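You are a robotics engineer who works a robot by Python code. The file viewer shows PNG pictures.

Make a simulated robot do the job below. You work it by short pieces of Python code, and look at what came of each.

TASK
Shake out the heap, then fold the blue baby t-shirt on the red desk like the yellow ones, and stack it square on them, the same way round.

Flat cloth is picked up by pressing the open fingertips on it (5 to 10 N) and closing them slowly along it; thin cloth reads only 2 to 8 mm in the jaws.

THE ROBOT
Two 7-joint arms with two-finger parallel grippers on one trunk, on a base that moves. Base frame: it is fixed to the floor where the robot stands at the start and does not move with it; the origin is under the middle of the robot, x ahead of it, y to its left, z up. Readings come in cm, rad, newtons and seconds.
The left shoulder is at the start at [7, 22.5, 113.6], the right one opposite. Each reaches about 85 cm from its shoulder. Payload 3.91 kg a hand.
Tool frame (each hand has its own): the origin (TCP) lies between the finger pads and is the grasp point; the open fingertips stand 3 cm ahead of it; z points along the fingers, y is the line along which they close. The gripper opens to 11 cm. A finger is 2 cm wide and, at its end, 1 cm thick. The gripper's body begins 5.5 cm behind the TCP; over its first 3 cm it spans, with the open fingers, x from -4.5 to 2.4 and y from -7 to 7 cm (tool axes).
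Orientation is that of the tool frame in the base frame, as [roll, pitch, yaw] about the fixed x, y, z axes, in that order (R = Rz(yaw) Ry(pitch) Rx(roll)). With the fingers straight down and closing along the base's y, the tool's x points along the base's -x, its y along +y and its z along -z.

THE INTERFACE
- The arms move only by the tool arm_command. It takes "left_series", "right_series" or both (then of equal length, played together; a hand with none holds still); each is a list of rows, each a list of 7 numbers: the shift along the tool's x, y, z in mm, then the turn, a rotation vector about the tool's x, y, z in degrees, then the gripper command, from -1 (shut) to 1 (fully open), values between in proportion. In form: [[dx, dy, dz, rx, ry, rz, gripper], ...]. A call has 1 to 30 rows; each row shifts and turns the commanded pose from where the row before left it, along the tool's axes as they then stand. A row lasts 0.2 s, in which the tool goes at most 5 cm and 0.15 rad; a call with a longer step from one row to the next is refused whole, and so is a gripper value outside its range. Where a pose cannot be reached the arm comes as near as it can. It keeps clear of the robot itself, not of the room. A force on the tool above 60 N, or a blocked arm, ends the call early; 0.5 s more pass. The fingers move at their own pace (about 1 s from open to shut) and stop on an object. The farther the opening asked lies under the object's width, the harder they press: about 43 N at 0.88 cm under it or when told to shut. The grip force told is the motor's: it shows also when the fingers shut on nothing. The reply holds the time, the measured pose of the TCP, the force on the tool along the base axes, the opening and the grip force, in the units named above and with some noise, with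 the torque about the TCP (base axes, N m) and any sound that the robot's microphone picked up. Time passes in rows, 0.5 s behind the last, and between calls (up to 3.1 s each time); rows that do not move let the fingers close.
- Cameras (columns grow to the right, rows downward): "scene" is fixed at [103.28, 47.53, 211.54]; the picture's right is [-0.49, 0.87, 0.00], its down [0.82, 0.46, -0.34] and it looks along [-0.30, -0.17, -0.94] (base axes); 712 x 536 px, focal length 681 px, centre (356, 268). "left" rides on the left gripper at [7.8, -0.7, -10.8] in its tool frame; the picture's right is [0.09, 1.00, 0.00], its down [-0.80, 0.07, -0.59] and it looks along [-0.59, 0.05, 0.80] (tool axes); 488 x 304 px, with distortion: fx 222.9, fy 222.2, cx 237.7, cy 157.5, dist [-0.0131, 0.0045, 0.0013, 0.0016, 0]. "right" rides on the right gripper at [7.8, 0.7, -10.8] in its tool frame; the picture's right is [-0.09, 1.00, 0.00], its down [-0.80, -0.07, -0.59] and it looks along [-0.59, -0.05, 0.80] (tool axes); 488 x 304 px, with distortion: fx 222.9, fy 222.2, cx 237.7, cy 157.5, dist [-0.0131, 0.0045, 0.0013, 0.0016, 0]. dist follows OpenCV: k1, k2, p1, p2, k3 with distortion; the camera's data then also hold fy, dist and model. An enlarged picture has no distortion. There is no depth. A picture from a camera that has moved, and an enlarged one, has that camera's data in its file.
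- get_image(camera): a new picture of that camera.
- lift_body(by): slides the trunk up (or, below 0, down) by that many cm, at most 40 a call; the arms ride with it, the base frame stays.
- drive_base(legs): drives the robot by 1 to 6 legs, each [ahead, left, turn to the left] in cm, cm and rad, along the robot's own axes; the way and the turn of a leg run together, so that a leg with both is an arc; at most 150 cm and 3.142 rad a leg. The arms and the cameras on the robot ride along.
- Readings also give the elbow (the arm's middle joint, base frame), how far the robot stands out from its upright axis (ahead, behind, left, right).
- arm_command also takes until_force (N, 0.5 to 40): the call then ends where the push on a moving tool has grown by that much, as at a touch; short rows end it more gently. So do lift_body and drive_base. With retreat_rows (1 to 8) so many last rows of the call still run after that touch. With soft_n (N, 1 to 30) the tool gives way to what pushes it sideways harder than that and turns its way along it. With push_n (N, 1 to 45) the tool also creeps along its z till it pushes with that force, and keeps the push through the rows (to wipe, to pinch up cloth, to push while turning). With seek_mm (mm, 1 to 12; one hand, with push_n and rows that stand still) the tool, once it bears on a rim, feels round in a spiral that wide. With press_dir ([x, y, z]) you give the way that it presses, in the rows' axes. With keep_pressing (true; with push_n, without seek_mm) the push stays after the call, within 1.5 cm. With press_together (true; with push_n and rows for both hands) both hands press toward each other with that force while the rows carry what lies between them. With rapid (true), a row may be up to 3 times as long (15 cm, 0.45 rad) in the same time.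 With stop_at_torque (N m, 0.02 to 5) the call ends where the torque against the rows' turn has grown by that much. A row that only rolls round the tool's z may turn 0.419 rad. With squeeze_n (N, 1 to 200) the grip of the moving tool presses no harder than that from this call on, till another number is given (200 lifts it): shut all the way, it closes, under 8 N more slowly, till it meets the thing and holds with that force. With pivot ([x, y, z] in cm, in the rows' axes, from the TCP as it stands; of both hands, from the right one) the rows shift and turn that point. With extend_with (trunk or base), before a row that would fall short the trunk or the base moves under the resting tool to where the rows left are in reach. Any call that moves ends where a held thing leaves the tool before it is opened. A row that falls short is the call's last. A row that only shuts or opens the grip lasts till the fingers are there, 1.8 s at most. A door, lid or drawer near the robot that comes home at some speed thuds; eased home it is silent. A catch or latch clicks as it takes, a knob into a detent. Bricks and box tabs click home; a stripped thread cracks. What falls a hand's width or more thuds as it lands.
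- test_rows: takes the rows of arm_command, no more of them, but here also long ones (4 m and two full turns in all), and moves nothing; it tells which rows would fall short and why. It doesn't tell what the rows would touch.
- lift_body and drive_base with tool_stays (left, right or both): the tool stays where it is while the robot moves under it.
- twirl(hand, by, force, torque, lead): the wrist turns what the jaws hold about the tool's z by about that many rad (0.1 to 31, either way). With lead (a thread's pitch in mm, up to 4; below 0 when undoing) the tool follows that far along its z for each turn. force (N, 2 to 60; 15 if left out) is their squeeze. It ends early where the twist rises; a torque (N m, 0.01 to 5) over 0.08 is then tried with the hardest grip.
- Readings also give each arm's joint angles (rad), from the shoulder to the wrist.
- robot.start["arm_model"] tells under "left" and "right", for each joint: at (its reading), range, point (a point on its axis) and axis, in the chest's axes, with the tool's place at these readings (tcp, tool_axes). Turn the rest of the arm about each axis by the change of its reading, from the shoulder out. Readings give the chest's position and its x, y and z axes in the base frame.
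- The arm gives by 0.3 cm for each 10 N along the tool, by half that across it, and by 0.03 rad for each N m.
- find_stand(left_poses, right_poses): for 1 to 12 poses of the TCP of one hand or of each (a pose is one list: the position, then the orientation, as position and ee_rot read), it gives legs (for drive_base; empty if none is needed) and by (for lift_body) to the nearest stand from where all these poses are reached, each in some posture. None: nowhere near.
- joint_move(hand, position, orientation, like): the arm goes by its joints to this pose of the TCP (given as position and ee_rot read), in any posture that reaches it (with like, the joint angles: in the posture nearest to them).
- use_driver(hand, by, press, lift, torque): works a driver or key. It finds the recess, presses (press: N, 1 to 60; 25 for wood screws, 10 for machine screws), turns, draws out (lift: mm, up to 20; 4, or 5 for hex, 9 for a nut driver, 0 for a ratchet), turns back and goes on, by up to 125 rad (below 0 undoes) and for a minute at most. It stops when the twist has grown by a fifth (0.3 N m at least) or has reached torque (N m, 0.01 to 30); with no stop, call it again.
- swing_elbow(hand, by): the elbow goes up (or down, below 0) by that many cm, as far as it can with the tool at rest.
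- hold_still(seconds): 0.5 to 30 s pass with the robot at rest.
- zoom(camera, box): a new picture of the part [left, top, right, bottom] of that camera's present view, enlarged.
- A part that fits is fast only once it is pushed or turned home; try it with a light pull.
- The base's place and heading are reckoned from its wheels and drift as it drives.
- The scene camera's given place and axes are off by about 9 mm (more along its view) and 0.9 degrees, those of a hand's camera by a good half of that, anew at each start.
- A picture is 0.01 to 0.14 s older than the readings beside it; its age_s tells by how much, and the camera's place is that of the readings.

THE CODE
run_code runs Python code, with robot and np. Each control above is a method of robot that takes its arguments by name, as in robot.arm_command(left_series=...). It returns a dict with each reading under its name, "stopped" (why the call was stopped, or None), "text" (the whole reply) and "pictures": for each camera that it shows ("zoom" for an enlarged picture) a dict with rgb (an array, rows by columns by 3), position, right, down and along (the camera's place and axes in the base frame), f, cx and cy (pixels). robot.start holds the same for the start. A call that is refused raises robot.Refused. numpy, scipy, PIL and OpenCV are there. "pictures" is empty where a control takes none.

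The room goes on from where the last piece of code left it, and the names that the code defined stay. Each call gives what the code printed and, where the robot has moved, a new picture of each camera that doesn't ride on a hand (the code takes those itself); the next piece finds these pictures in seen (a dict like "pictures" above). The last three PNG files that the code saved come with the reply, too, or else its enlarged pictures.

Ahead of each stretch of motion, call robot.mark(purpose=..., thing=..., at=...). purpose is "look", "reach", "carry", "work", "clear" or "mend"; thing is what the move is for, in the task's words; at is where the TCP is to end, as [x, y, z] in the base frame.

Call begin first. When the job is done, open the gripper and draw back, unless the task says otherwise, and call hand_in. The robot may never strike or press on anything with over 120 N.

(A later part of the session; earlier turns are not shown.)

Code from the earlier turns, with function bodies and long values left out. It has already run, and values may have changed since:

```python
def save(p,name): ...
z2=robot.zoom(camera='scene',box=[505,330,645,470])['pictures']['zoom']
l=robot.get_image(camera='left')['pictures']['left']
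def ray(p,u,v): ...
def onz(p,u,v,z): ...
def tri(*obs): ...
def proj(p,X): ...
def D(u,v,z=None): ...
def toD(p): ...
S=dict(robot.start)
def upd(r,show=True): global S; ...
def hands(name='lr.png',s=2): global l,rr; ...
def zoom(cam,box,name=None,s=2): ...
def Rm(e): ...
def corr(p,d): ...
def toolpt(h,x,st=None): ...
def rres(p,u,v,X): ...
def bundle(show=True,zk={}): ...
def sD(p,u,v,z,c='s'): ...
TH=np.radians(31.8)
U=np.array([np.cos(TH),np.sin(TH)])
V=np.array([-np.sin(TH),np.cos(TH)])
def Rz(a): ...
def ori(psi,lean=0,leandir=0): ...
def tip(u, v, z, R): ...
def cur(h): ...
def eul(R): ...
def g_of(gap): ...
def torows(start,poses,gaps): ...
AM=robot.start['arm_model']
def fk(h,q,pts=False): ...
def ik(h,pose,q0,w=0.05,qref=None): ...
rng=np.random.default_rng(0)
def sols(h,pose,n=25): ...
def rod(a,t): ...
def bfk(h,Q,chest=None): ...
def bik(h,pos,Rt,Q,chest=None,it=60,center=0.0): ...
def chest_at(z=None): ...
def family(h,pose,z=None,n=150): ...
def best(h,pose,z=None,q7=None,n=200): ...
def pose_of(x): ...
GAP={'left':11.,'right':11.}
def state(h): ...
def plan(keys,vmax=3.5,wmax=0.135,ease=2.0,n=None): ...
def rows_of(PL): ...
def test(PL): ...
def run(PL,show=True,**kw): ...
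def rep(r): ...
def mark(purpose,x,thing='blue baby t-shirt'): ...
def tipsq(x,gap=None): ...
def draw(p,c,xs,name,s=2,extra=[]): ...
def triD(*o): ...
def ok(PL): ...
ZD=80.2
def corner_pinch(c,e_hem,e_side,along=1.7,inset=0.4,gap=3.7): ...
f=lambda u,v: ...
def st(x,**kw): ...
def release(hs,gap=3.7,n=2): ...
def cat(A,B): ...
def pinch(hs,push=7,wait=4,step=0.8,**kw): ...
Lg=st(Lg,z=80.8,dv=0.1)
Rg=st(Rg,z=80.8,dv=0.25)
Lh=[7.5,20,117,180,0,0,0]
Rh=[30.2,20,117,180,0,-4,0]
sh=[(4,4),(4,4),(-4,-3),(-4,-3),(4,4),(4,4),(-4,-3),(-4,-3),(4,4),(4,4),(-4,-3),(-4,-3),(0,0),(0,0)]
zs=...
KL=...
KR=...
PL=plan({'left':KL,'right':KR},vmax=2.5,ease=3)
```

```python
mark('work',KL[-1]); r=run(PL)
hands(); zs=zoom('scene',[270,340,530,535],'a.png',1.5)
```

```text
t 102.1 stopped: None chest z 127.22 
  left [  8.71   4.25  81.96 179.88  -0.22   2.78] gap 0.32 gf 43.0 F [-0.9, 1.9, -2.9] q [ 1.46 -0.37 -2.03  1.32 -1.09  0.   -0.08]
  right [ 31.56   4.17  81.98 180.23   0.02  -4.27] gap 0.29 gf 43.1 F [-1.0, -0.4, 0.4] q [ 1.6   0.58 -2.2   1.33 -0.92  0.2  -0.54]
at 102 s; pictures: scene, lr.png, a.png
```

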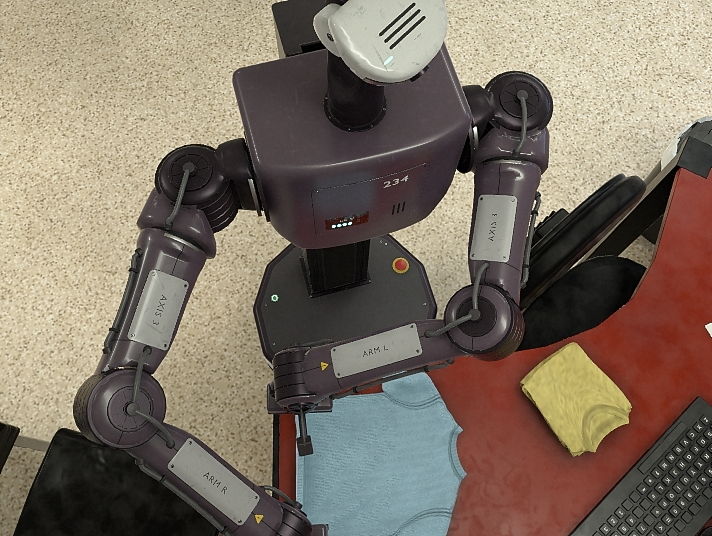

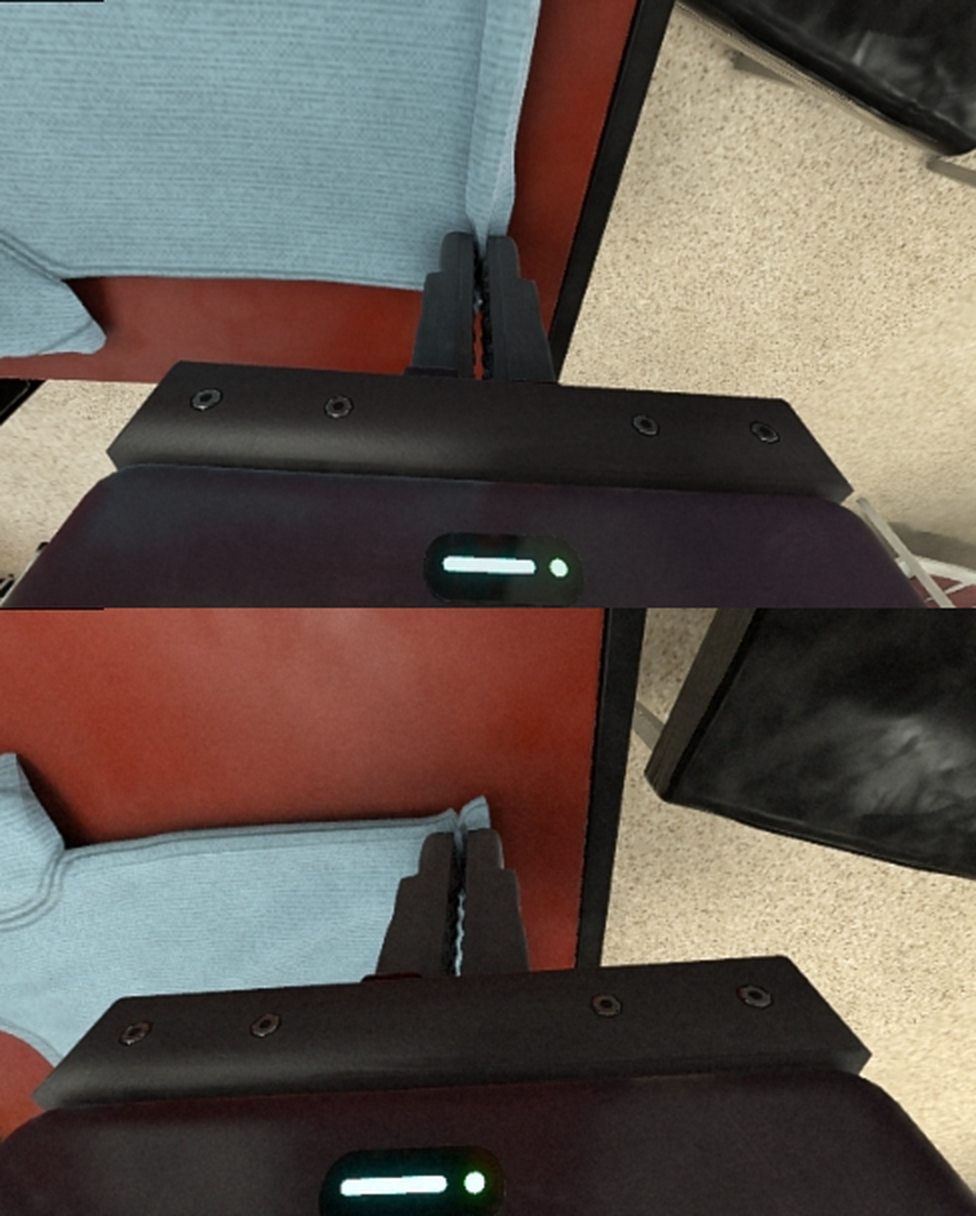

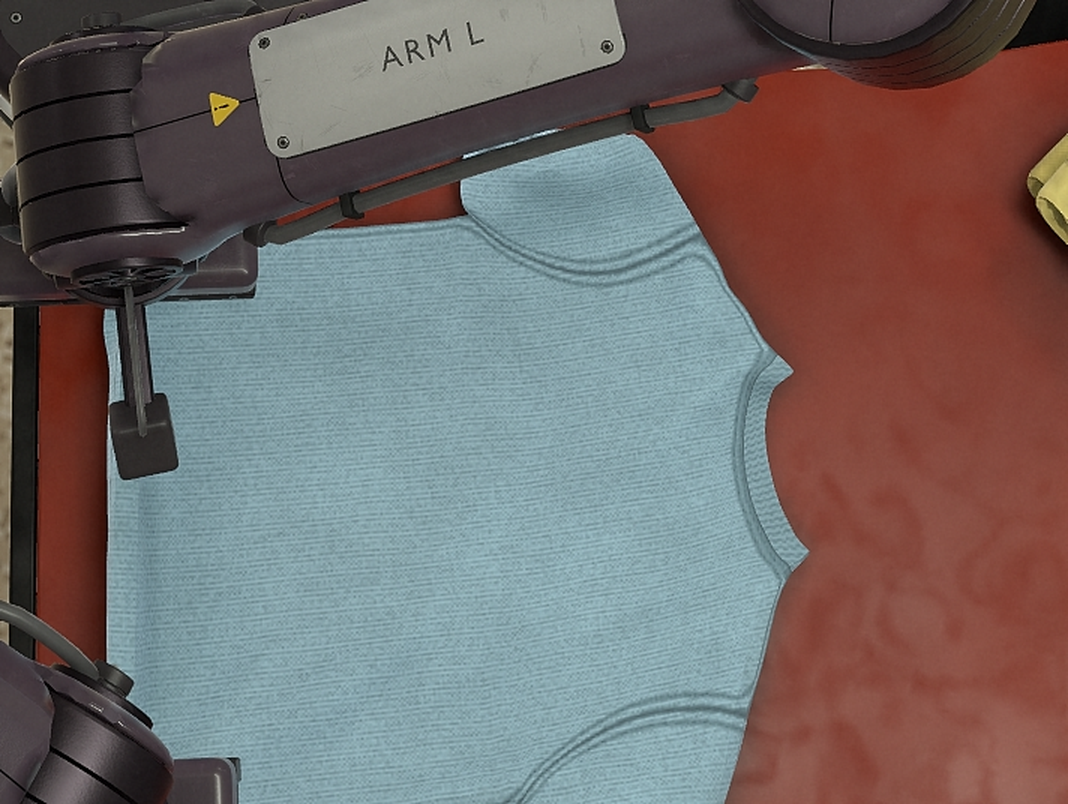

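```python
f=lambda u,v,z=80.6: sD(zs,u/1.5,v/1.5,z)
for n,(u,v) in dict(nk_near=(793,372),nk_far=(809,552),sh_near=(704,240),sh_far=(748,705),pit_near=(467,217),side_near=(300,228),slv1=(640,137),slv2=(462,157),hem1=(106,320),hem2=(106,640),fs=(725,803)).items(): print(n,f(u,v))
print('far pit',sD(rr,64/2,240/2,80.6,'r'),'far side',sD(rr,250/2,222/2,80.6,'r'),'cuff',sD(rr,15/2,146/2,80.8,'r'),'corner',sD(rr,484/2,190/2,82,'r'))
print('near',sD(l,62/2,279/2,80.6,'l'),sD(l,420/2,290/2,81.3,'l'),sD(l,105/2,340/2,80.8,'l'))
print('yellow')
for n,(u,v) in dict(a=(357,48),b=(157,220),c=(343,468),d=(573,295),n1=(433,467),n2=(562,357),midcrease=(245,130),ms1=(245,345),ms2=(470,168),lowb=(146,208),lowa=(345,47)).items(): print(n,sD(z2,u,v,83.2))
a=zoom('left',[0,90,150,200],'a.png',2); b=zoom('right',[0,50,200,200],'b.png',2); c=zoom('scene',[370,355,470,430],'c.png',1.5)
```

```text
nk_near [14.1  34.63 80.6 ]
nk_far [22.   34.58 80.6 ]
sh_near [ 7.93 31.06 80.6 ]
sh_far [28.33 31.26 80.6 ]
pit_near [ 6.39 20.11 80.6 ]
side_near [ 6.57 12.32 80.6 ]
slv1 [ 3.   28.46 80.6 ]
slv2 [ 3.58 20.04 80.6 ]
hem1 [10.38  3.24 80.6 ]
hem2 [24.35  3.02 80.6 ]
fs [32.3  29.89 80.6 ]
far pit [32.15 20.91 80.6 ] far side [32.46 12.55 80.6 ] cuff [35.91 20.03 80.8 ] corner [33.7   3.38 82.  ]
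near [ 5.96 20.15 80.6 ] [ 6.67  6.24 81.3 ] [ 3.05 19.55 80.8 ]
yellow
a [-1.18 57.42 83.2 ]
b [ 6.99 46.26 83.2 ]
c [19.14 53.67 83.2 ]
d [11.51 66.14 83.2 ]
n1 [19.28 57.98 83.2 ]
n2 [14.43 65.07 83.2 ]
midcrease [ 2.73 51.21 83.2 ]
ms1 [13.19 49.77 83.2 ]
ms2 [ 5.1  62.12 83.2 ]
lowb [ 6.38 45.79 83.2 ]
lowa [-1.25 56.83 83.2 ]
at 102 s; pictures: a.png, b.png, c.png
```

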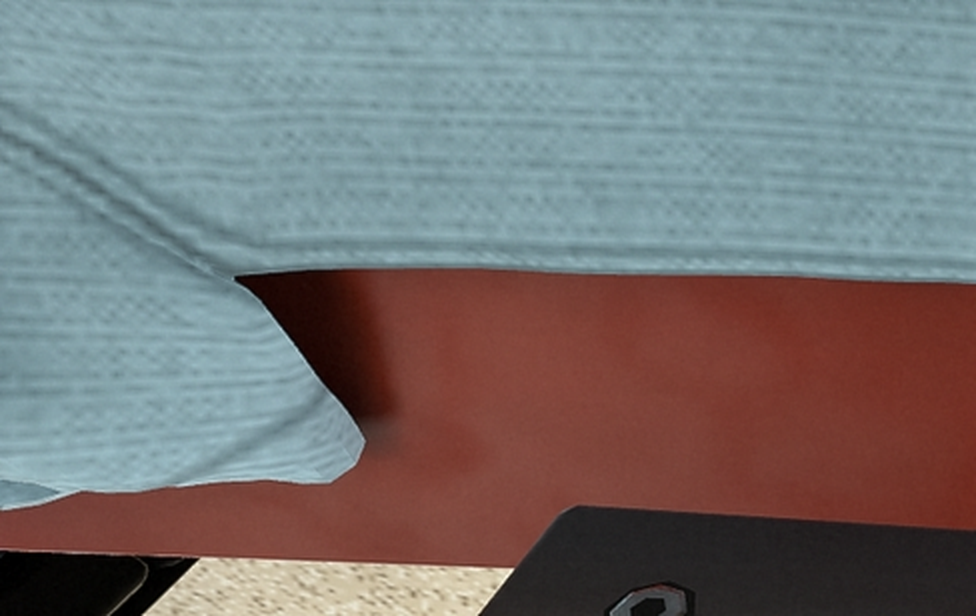

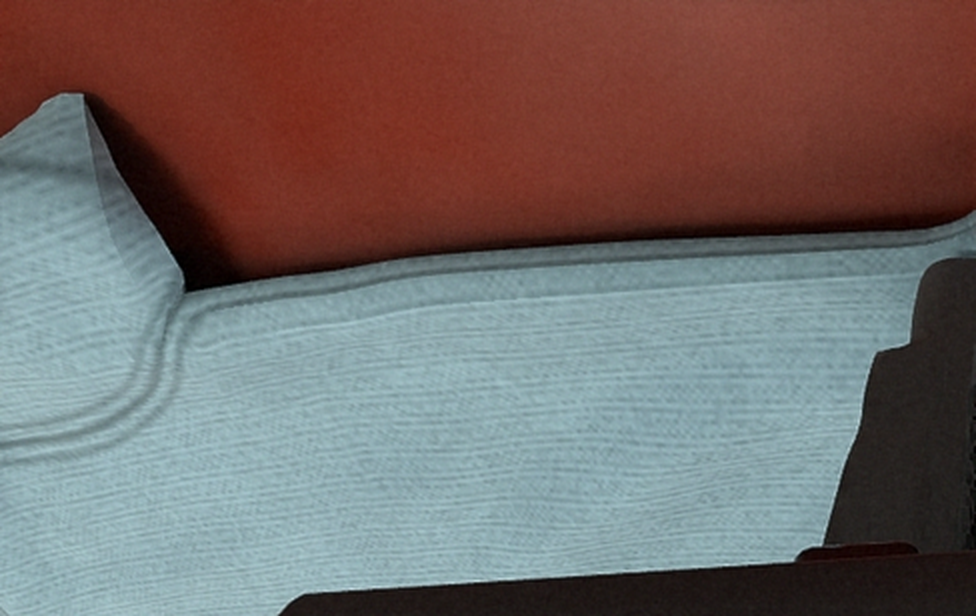

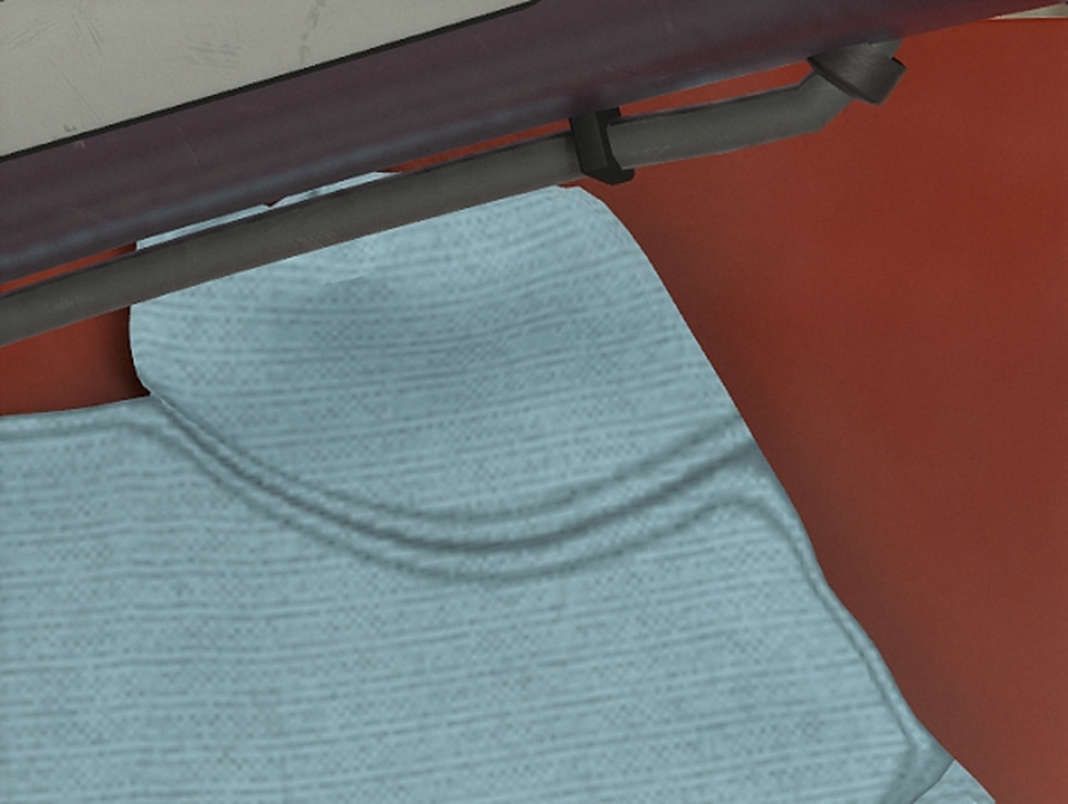

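```python
B0=np.array(S['robot x, y, heading'][:2]); H0=S['robot x, y, heading'][2]
def chest_for(head,z,du=0,dv=0):
    d=TH+np.radians(head)-H0; Cx=Rz(d)@np.array(S['chest axes']).T
    c=np.array(S['chest position'],float); c[:2]=B0+du*U+dv*V+Rz(d)[:2,:2]@(c[:2]-B0); c[2]=z; return Cx,c
def margin(h,x,ch,n=40):
    rg=np.array(AM[h]['range']); Q=np.array([1.6,0.1,-2.1,1.3,-1.0,0.1,0])+rng.normal(0,0.35,(n,7))*[1,1,1,1,1,1,3]
    p,R=pose_of(x); Q,e,P=bik(h,p,R,np.clip(Q,rg[:,0],rg[:,1]),ch,it=35); okk=(e<0.15)&(Q[:,2]<-1.2)
    if not okk.any(): return -1
    return float(np.minimum(Q-rg[:,0],rg[:,1]-Q)[okk].min(1).max())
KP=[('left',[38,25,80.3,270,0,0,0]),('left',[37,24.5,80.3,240,0,0,0]),('right',[32,4.5,80.3,90,0,0,0]),('left',[2,25,80.3,270,0,0,0]),('right',[7.5,4,80.3,90,0,0,0]),
    ('left',[23.5,32,80.5,180,13,0,0]),('right',[13,32,80.5,180,-17,0,0]),('left',[25.5,3.5,82,180,13,10,0]),('left',[25.5,10,80.5,270,12,0,0]),('right',[14,10,80.5,90,-12,0,0]),
    ('right',[23.5,32,80.5,180,13,0,0]),('left',[15,3.5,82,180,-17,0,0])]
for head in (13,6,0,-6):
    for z in (118,127):
        print(head,z,np.array([margin(h,x,chest_for(head,z)) for h,x in KP]))
```

```text
13 118 [-1.   -1.    0.34  0.36  0.21  0.27  0.21 -1.   -1.    0.36  0.06  0.06]
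13 127 [-1.   -1.    0.45  0.38  0.41  0.28  0.23 -1.   -1.    0.42 -1.    0.11]
6 118 [-1.    0.    0.37  0.27  0.3   0.29  0.11 -1.   -1.    0.41 -1.    0.16]
6 127 [-1.   -1.    0.43  0.42  0.4   0.33  0.14 -1.   -1.    0.43 -1.    0.19]
0 118 [ 0.28  0.31  0.37  0.2   0.38  0.29  0.02  0.13  0.15  0.43 -1.    0.24]
0 127 [-1.    0.06  0.41  0.4   0.43  0.36  0.09  0.03  0.04  0.45 -1.    0.26]
-6 118 [ 0.31  0.35  0.33  0.13  0.42  0.3  -1.    0.34  0.33  0.44 -1.    0.32]
-6 127 [ 0.38  0.4   0.22  0.35  0.42  0.33 -1.    0.24  0.28  0.45 -1.    0.32]
at 102 s; pictures: none, as the robot has not moved
```

```python
KP2=[KP[0],KP[2],KP[3],KP[6],('right',[13,31,80.5,180,-10,0,0]),('right',[13,31,80.5,150,-10,-17,0]),('right',[13,31,80.5,180,0,0,0]),KP[7],KP[8]]
for head in (-2,-3,-4):
    for z in (122,127):
        print(head,z,np.array([margin(h,x,chest_for(head,z),60) for h,x in KP2]))
```

```text
-2 122 [ 0.32  0.37  0.26 -1.    0.03  0.34 -1.    0.16  0.19]
-2 127 [ 0.06  0.39  0.38  0.03  0.02  0.36 -1.    0.1   0.12]
-3 122 [ 0.33  0.37  0.25 -1.    0.01  0.32 -1.    0.2   0.23]
-3 127 [ 0.15  0.35  0.37 -1.    0.02  0.34 -1.    0.13  0.16]
-4 122 [ 0.35  0.37  0.24 -1.   -1.    0.3  -1.    0.23  0.27]
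-4 127 [ 0.25  0.31  0.36  0.03  0.    0.32 -1.    0.17  0.19]
at 102 s; pictures: none, as the robot has not moved
```

```python
robot.mark(purpose='reach',thing='blue baby t-shirt',at=[float(x) for x in pose_of([37.5,25,86,255,0,0,3])[0]])
r=robot.drive_base(legs=[[0,0,float(np.radians(-17))]],tool_stays='both'); upd(r,False); rep(r); print(S['robot x, y, heading'],np.degrees(S['robot x, y, heading'][2]-TH),toD(S['robot x, y, heading'][:2]))
sl,sr=state('left'),state('right')
rel={h:np.array([st(x,z=81.5),st(x,z=81.2,gap=3.2),st(x,z=81.2,gap=3.2)]) for h,x in (('left',sl),('right',sr))}
Lpre=[37,24.7,87,250,-3,0,3.2]; Rpre=[32.3,3.8,87,90,0,0,3.0]
GAP.update(left=3.2,right=3.2)
PL=plan({'left':[st(sl,z=86,gap=3.2),[21,20,90,212,-2,0,3.2],Lpre],'right':[st(sr,z=86,gap=3.2),st(Rpre,z=88,psi=140),Rpre]},vmax=3)
PL={h:np.vstack([rel[h],PL[h][1:]]) for h in PL}
if ok(PL):
    r=run(PL); hands(); zs=zoom('scene',[270,340,530,535],'a.png',1.5)
```

```text
t 105.5 stopped: None chest z 127.22 
  left [  8.67   4.42  82.03 180.17  -0.18   3.13] gap 0.32 gf 43.0 F [0.1, 1.1, -0.8] q [ 1.48 -0.02 -2.01  1.6  -1.09 -0.12  0.11]
  right [ 31.64   4.54  81.98 180.29  -0.1   -3.82] gap 0.29 gf 43.6 F [-0.1, -0.6, 0.5] q [ 1.52  0.04 -2.19  0.89 -0.98  0.37 -0.67]
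[56.42, 22.58, 0.489] -3.782363818102745 [-27.1   13.95]
19 rows: every row is in reach
t 110.3 stopped: None chest z 127.13 
  left [ 36.9   24.61  87.1  250.05  -3.27   0.15] gap 3.21 gf 0.1 F [-0.6, 2.0, -1.2] q [ 1.53  0.23 -1.95  0.88 -1.19  0.18  0.41]
  right [32.2   3.63 87.02 90.1   0.09 -0.11] gap 3.19 gf 0.1 F [-1.6, -0.1, -0.2] q [ 1.5   0.08 -1.88  0.85 -1.28  0.15  0.73]
at 110 s; pictures: scene, lr.png, a.png
```

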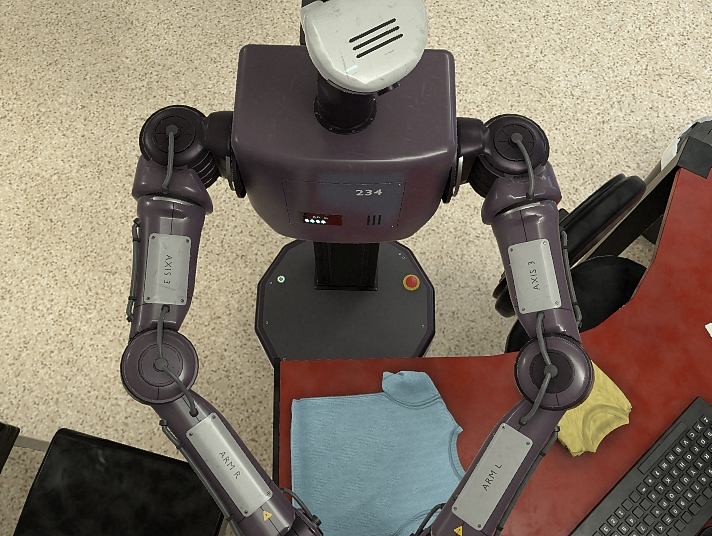

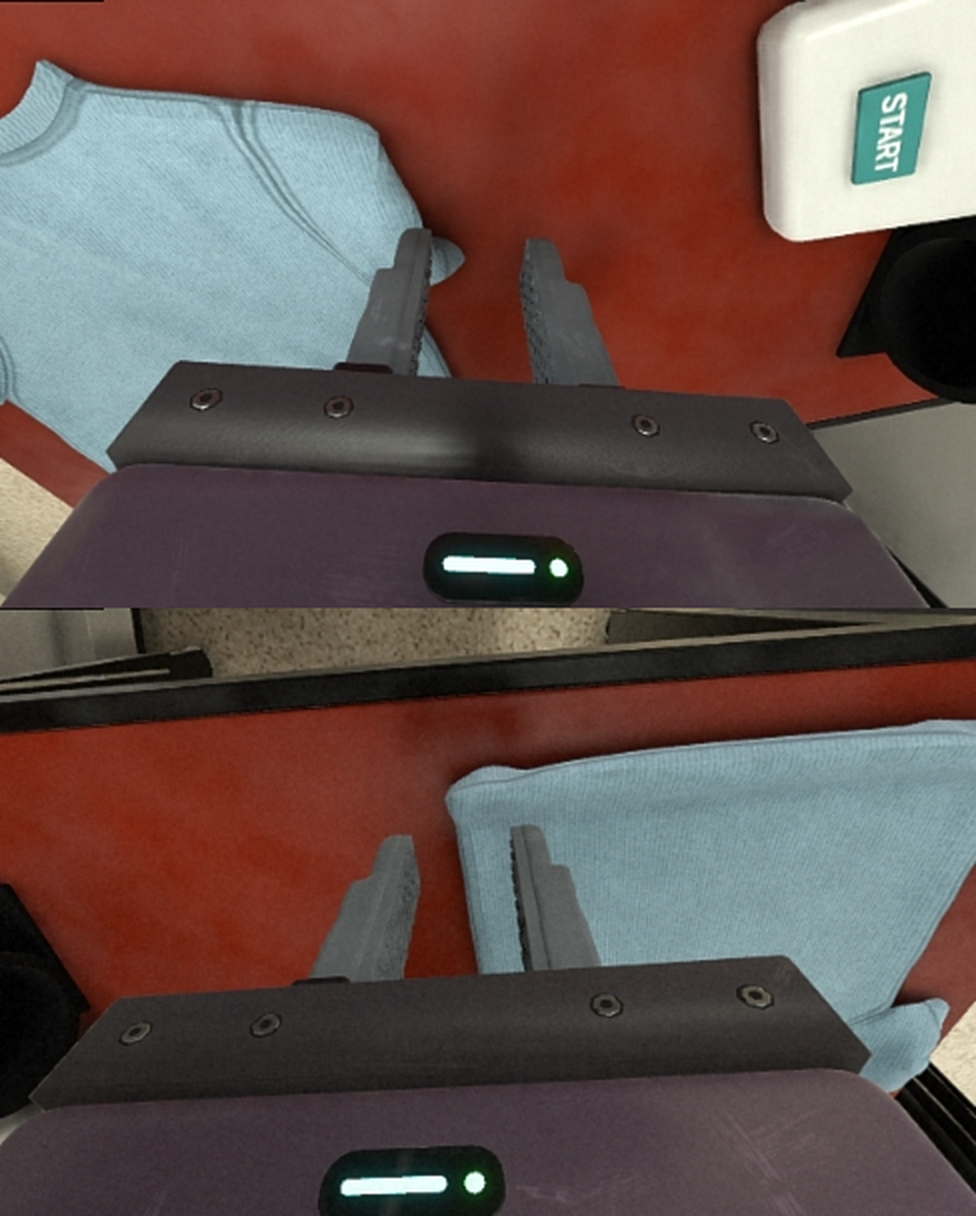

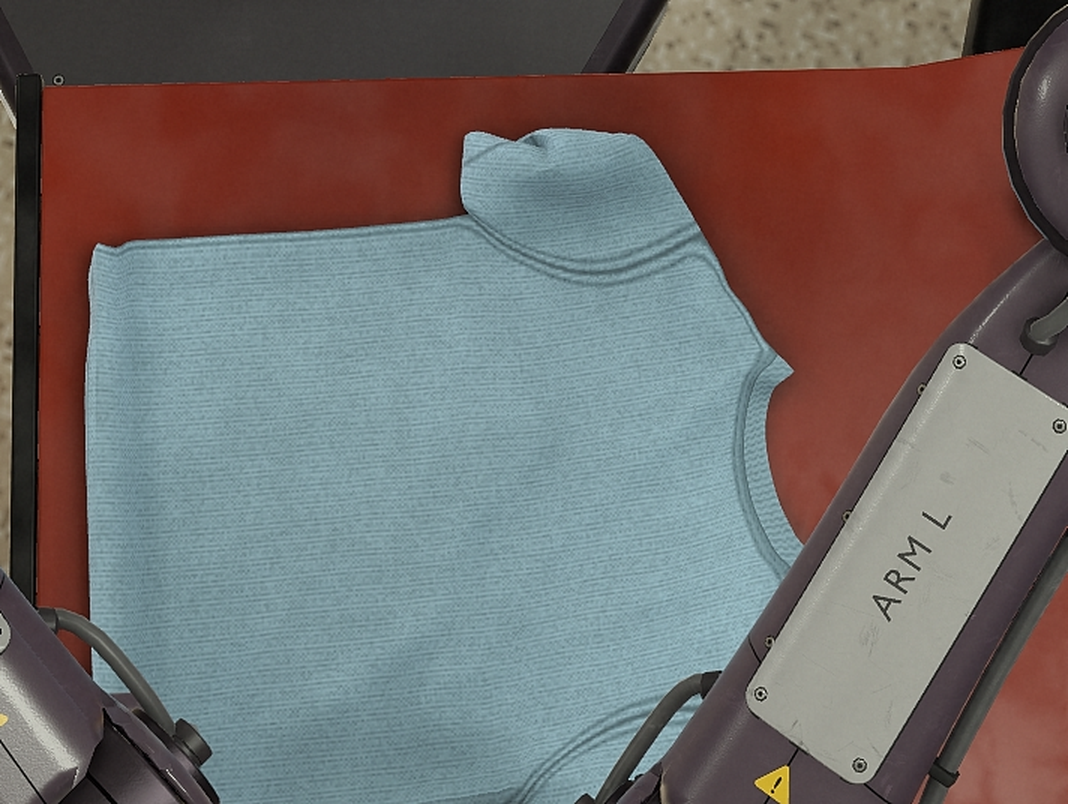

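```python
la2=zoom('left',[90,30,270,170],'a.png',2.5); ra2=zoom('right',[190,50,330,140],'b.png',2); sa=zoom('scene',[370,360,450,420],'c.png',1.5)
print('neck far',sD(l,42/2,61/2,80.6,'l'),' before [22,34.58]')
print('desk edge',sD(rr,0,(731-608)/2,80.2,'r'),sD(rr,975/2,(657-608)/2,80.2,'r'), 'scene',sD(zs,40/1.5,90/1.5,80.2),sD(zs,37/1.5,590/1.5,80.2))
print('near cuff',sD(rr,942/2,(1000-608)/2,81,'r'),sD(zs,467/1.5,132/1.5,81))
print('near pit',sD(rr,892/2,(1008-608)/2,80.6,'r'),sD(zs,467/1.5,217/1.5,80.6))
```

```text
neck far [22.27 34.35 80.6 ]  before [22,34.58]
desk edge [52.45 -0.85 80.2 ] [11.54  0.01 80.2 ] scene [-0.53  0.26 80.2 ] [22.08 -0.05 80.2 ]
near cuff [ 3.64 19.48 81.  ] [ 2.49 20.32 81.  ]
near pit [ 5.96 20.45 80.6 ] [ 6.39 20.11 80.6 ]
at 110 s; pictures: a.png, b.png, c.png
```

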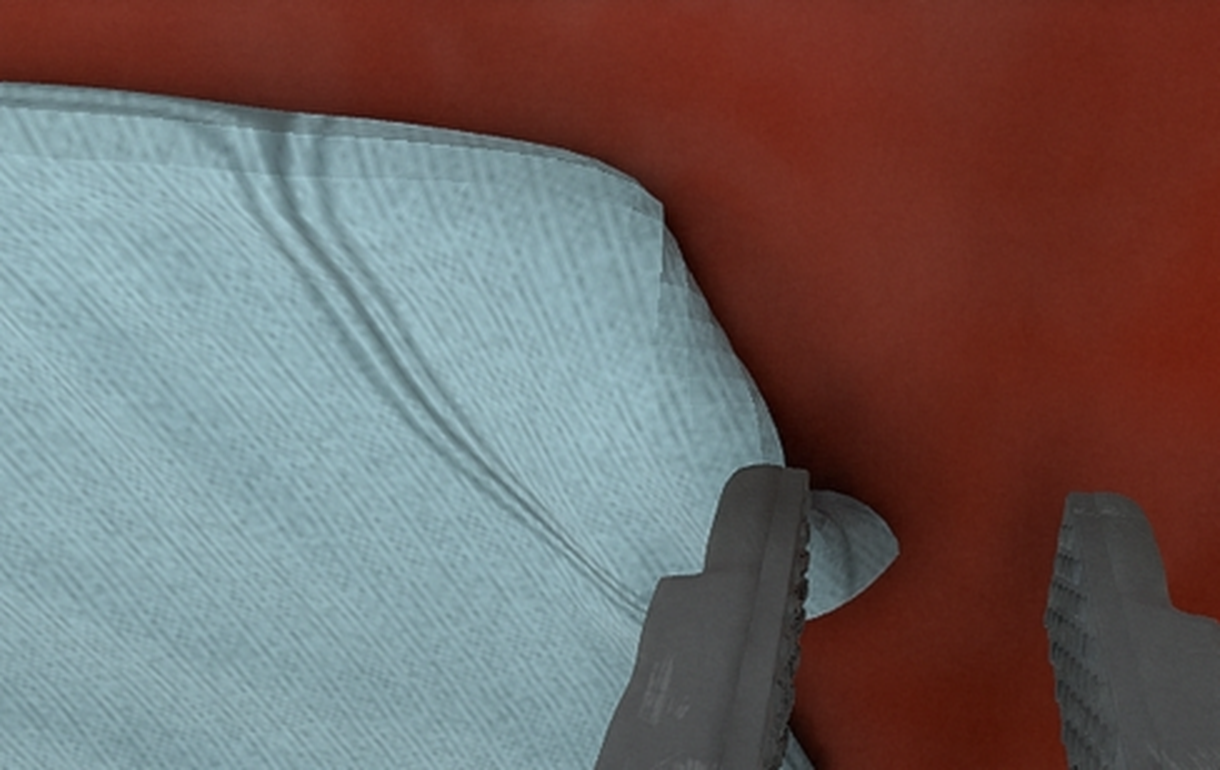

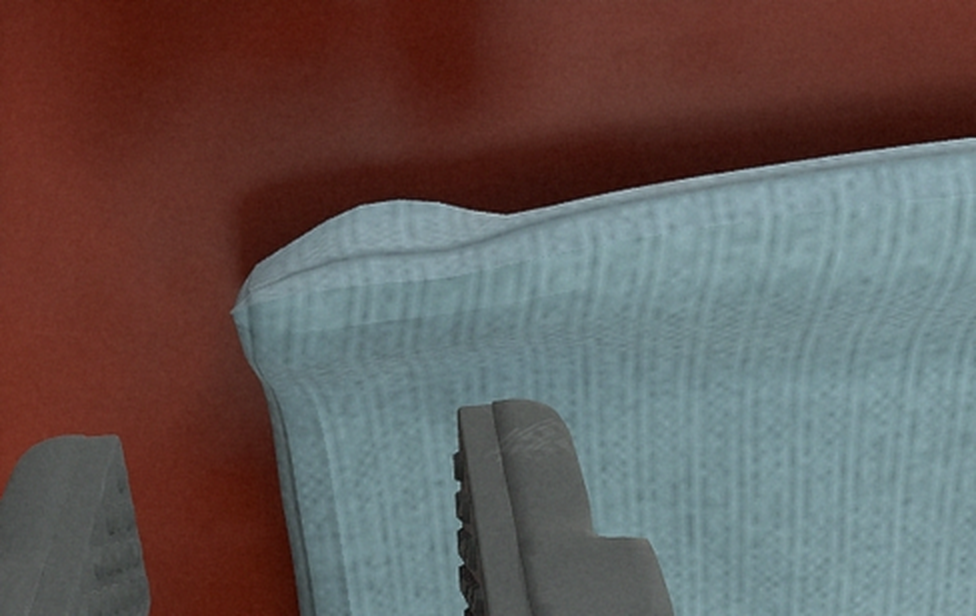

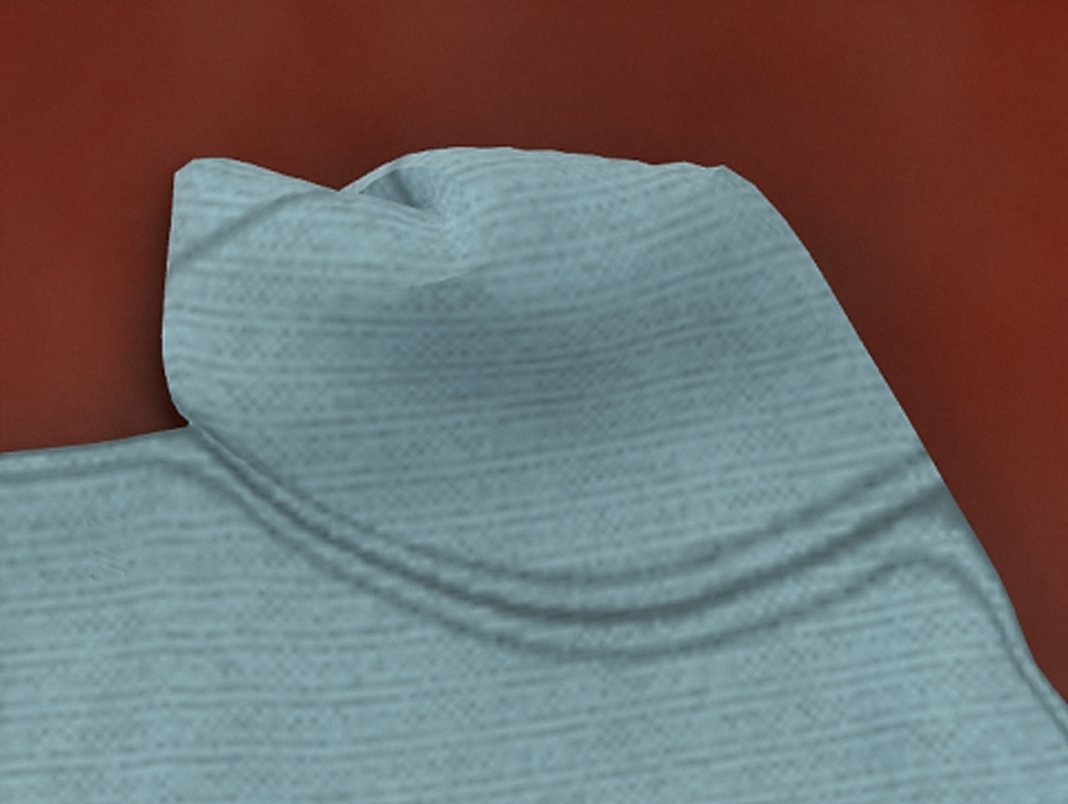

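```python
for n,(u,v,z) in dict(top=(662,205,81.2),e1=(740,350,81.2),e2=(783,460,81.2),cuff=(898,548,81.2),sh=(270,115,80.6),side=(800,730,80.6)).items(): print(n,sD(la2,u/2.5,v/2.5,z,'l'))
print('hem corner',sD(ra2,233/2,313/2,81.2,'r'),'side',sD(ra2,268/2,390/2,80.6,'r'),sD(ra2,298/2,600/2,80.6,'r'),'hem',sD(ra2,400/2,200/2,80.8,'r'),sD(ra2,900/2,148/2,80.8,'r'))
for n,(u,v) in dict(hc=(97,243),s1=(135,241),s2=(300,229),pit=(467,217),h1=(86,400),h2=(92,680),nk=(793,372)).items(): print(n,sD(zs,u/1.5,v/1.5,80.6))
Lg=[33.3,26.3,81.0,270,0,0,3.2]; Rg=[31.45,4.5,81.0,90,0,0,2.7]
draw(la2,'l',[st(Lg,z=80.8)],'a.png',2); draw(ra2,'r',[st(Rg,z=80.5)],'b.png',2)
```

```text
top [33.89 28.41 81.2 ]
e1 [34.27 25.91 81.2 ]
e2 [34.32 23.83 81.2 ]
cuff [35.8  21.55 81.2 ]
sh [28.59 31.07 80.6 ]
side [32.57 17.61 80.6 ]
hem corner [33.26  3.67 81.2 ] side [32.98  5.05 80.6 ] [32.91  8.53 80.6 ] hem [30.95  2.5  80.8 ] [24.55  2.41 80.8 ]
hc [ 6.85  2.88 80.6 ]
s1 [ 6.83  4.64 80.6 ]
s2 [ 6.61 12.31 80.6 ]
pit [ 6.39 20.11 80.6 ]
h1 [13.93  2.28 80.6 ]
h2 [26.    2.38 80.6 ]
nk [14.1  34.63 80.6 ]
at 110 s; pictures: a.png, b.png
```

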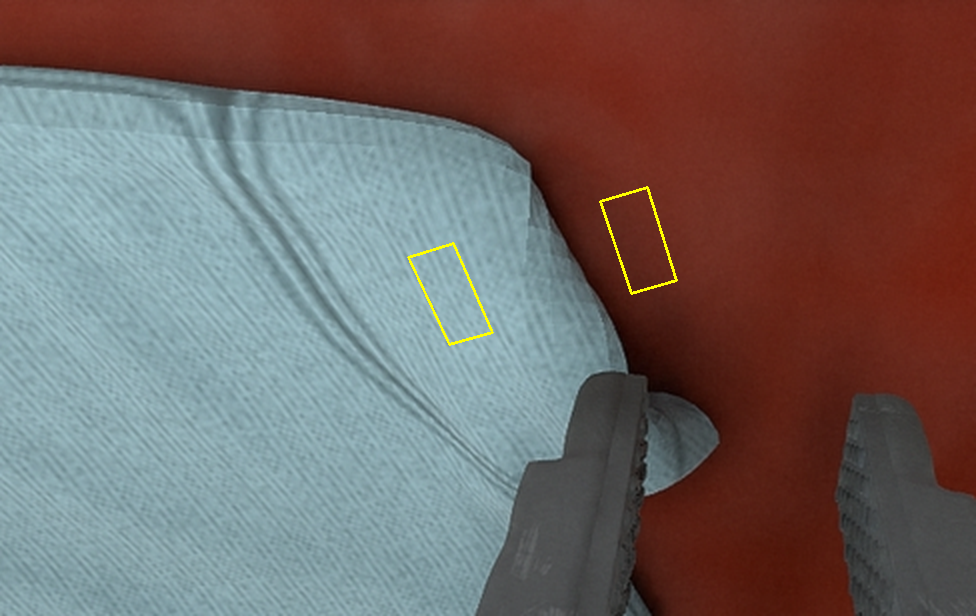

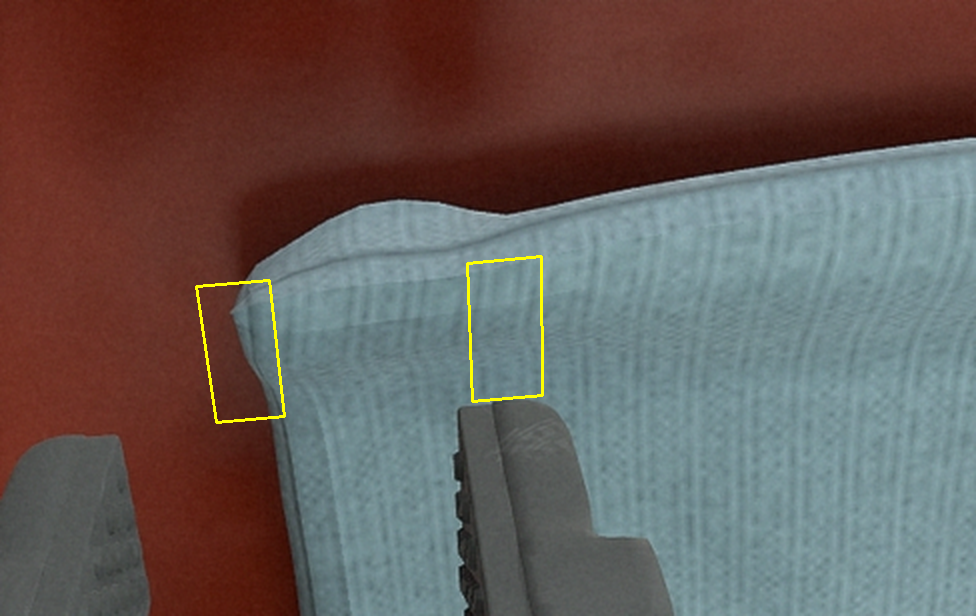

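```python
Lg=[33.0,26.6,81.1,270,0,0,3.2]; Rg=[31.35,4.6,80.8,90,0,0,2.7]
PL=plan({'left':[st(Lg,z=84,du=0.4),Lg],'right':[st(Rg,z=84),Rg]},vmax=1.6)
if ok(PL):
    mark('reach',Lg); r=run(PL); r=pinch(['left','right'],step=0.7); hands(); zs=zoom('scene',[270,340,530,535],'a.png',1.5)
```

```text
8 rows: every row is in reach
t 112.6 stopped: None chest z 127.13 
  left [ 32.98  26.66  81.07 270.01   0.32   0.  ] gap 3.21 gf 0.0 F [-0.6, 0.1, -2.2] q [ 1.4   0.31 -1.88  0.92 -1.18  0.08  0.72]
  right [31.39  4.67 80.8  89.7   0.02 -0.  ] gap 2.71 gf 0.0 F [-1.0, 0.3, 0.8] q [ 1.38  0.01 -1.92  0.73 -1.19  0.12  0.71]
t 120.2 stopped: None chest z 127.14 
  left [ 32.94  26.59  80.31 270.13   0.09   0.  ] gap 0.46 gf 9.3 F [-3.2, 0.1, 7.1] q [ 1.38  0.29 -1.88  0.89 -1.17  0.08  0.71]
  right [31.31  4.62 80.33 89.99  0.02 -0.  ] gap 0.57 gf 6.7 F [-0.5, 0.5, 6.8] q [ 1.37 -0.   -1.93  0.69 -1.18  0.13  0.69]
at 120 s; pictures: scene, lr.png, a.png
```

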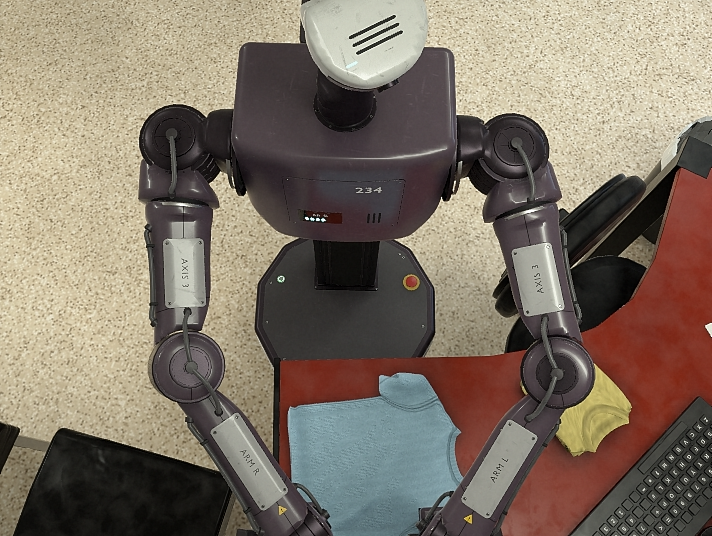

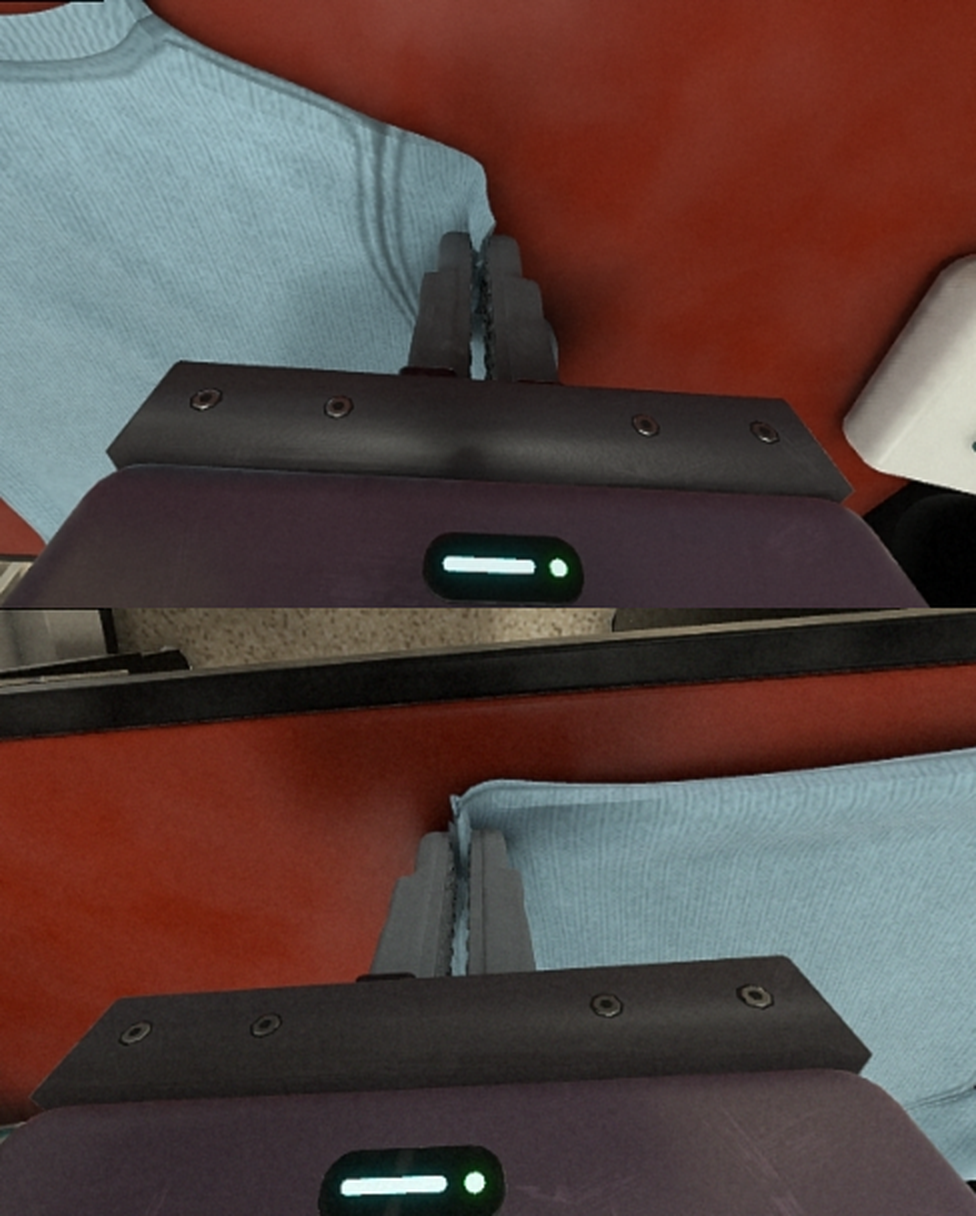

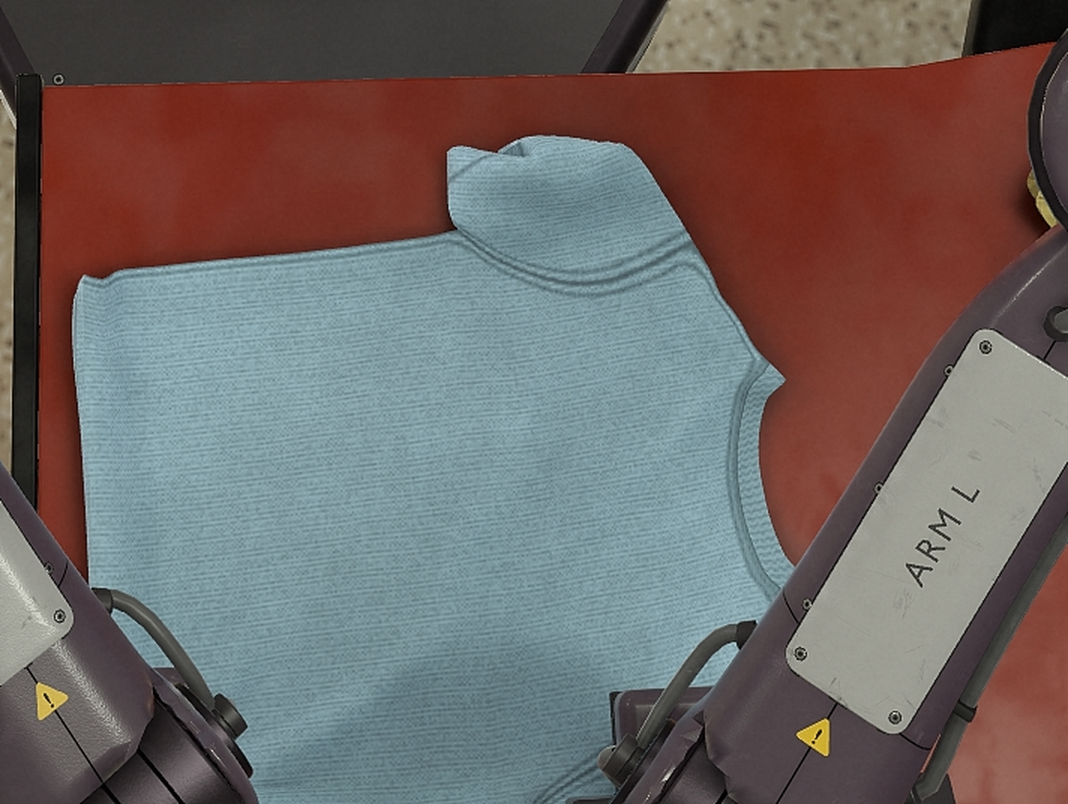

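```python
def arc(x0,ndir,pts,lean,psi=None):
    n=np.array([np.cos(np.radians(ndir)),np.sin(np.radians(ndir))]); out=[]
    for (s,z),a in zip(pts,lean):
        x=np.array(x0,float); x[:2]+=s*n; x[2]=ZD+z; x[4:6]=a*n
        if psi is not None: x[3]=x0[3]+(psi-x0[3])*s/pts[-1][0]
        out.append(x)
    return out
sl,sr=state('left'),state('right')
ln=[3,15,28,35]
KL=arc(sl,185,[(1.4,4.0),(6,7.0),(10.3,5.3),(12.0,2.2)],ln,275); KR=arc(sr,185,[(0.5,2.3),(2.7,3.9),(4.9,3.2),(5.4,1.8)],ln,95)
PL=plan({'left':KL,'right':KR},vmax=1.3,wmax=0.06)
if ok(PL):
    mark('work',KL[-1]); r=run(PL); hands(); zs=zoom('scene',[270,340,530,535],'a.png',1.5)
```

```text
18 rows: every row is in reach
t 125.0 stopped: None chest z 127.31 
  left [ 20.99  25.69  82.1  274.82 -34.69  -2.93] gap 0.42 gf 7.0 F [0.2, 1.7, -2.6] q [ 1.33  0.67 -2.01  1.94 -0.85 -0.98  1.22]
  right [ 25.96   4.17  81.68  94.78 -35.    -2.62] gap 0.53 gf 6.2 F [-2.6, -0.5, -0.5] q [ 1.38  0.48 -2.05  1.71 -0.63 -0.75  0.85]
at 125 s; pictures: scene, lr.png, a.png
```

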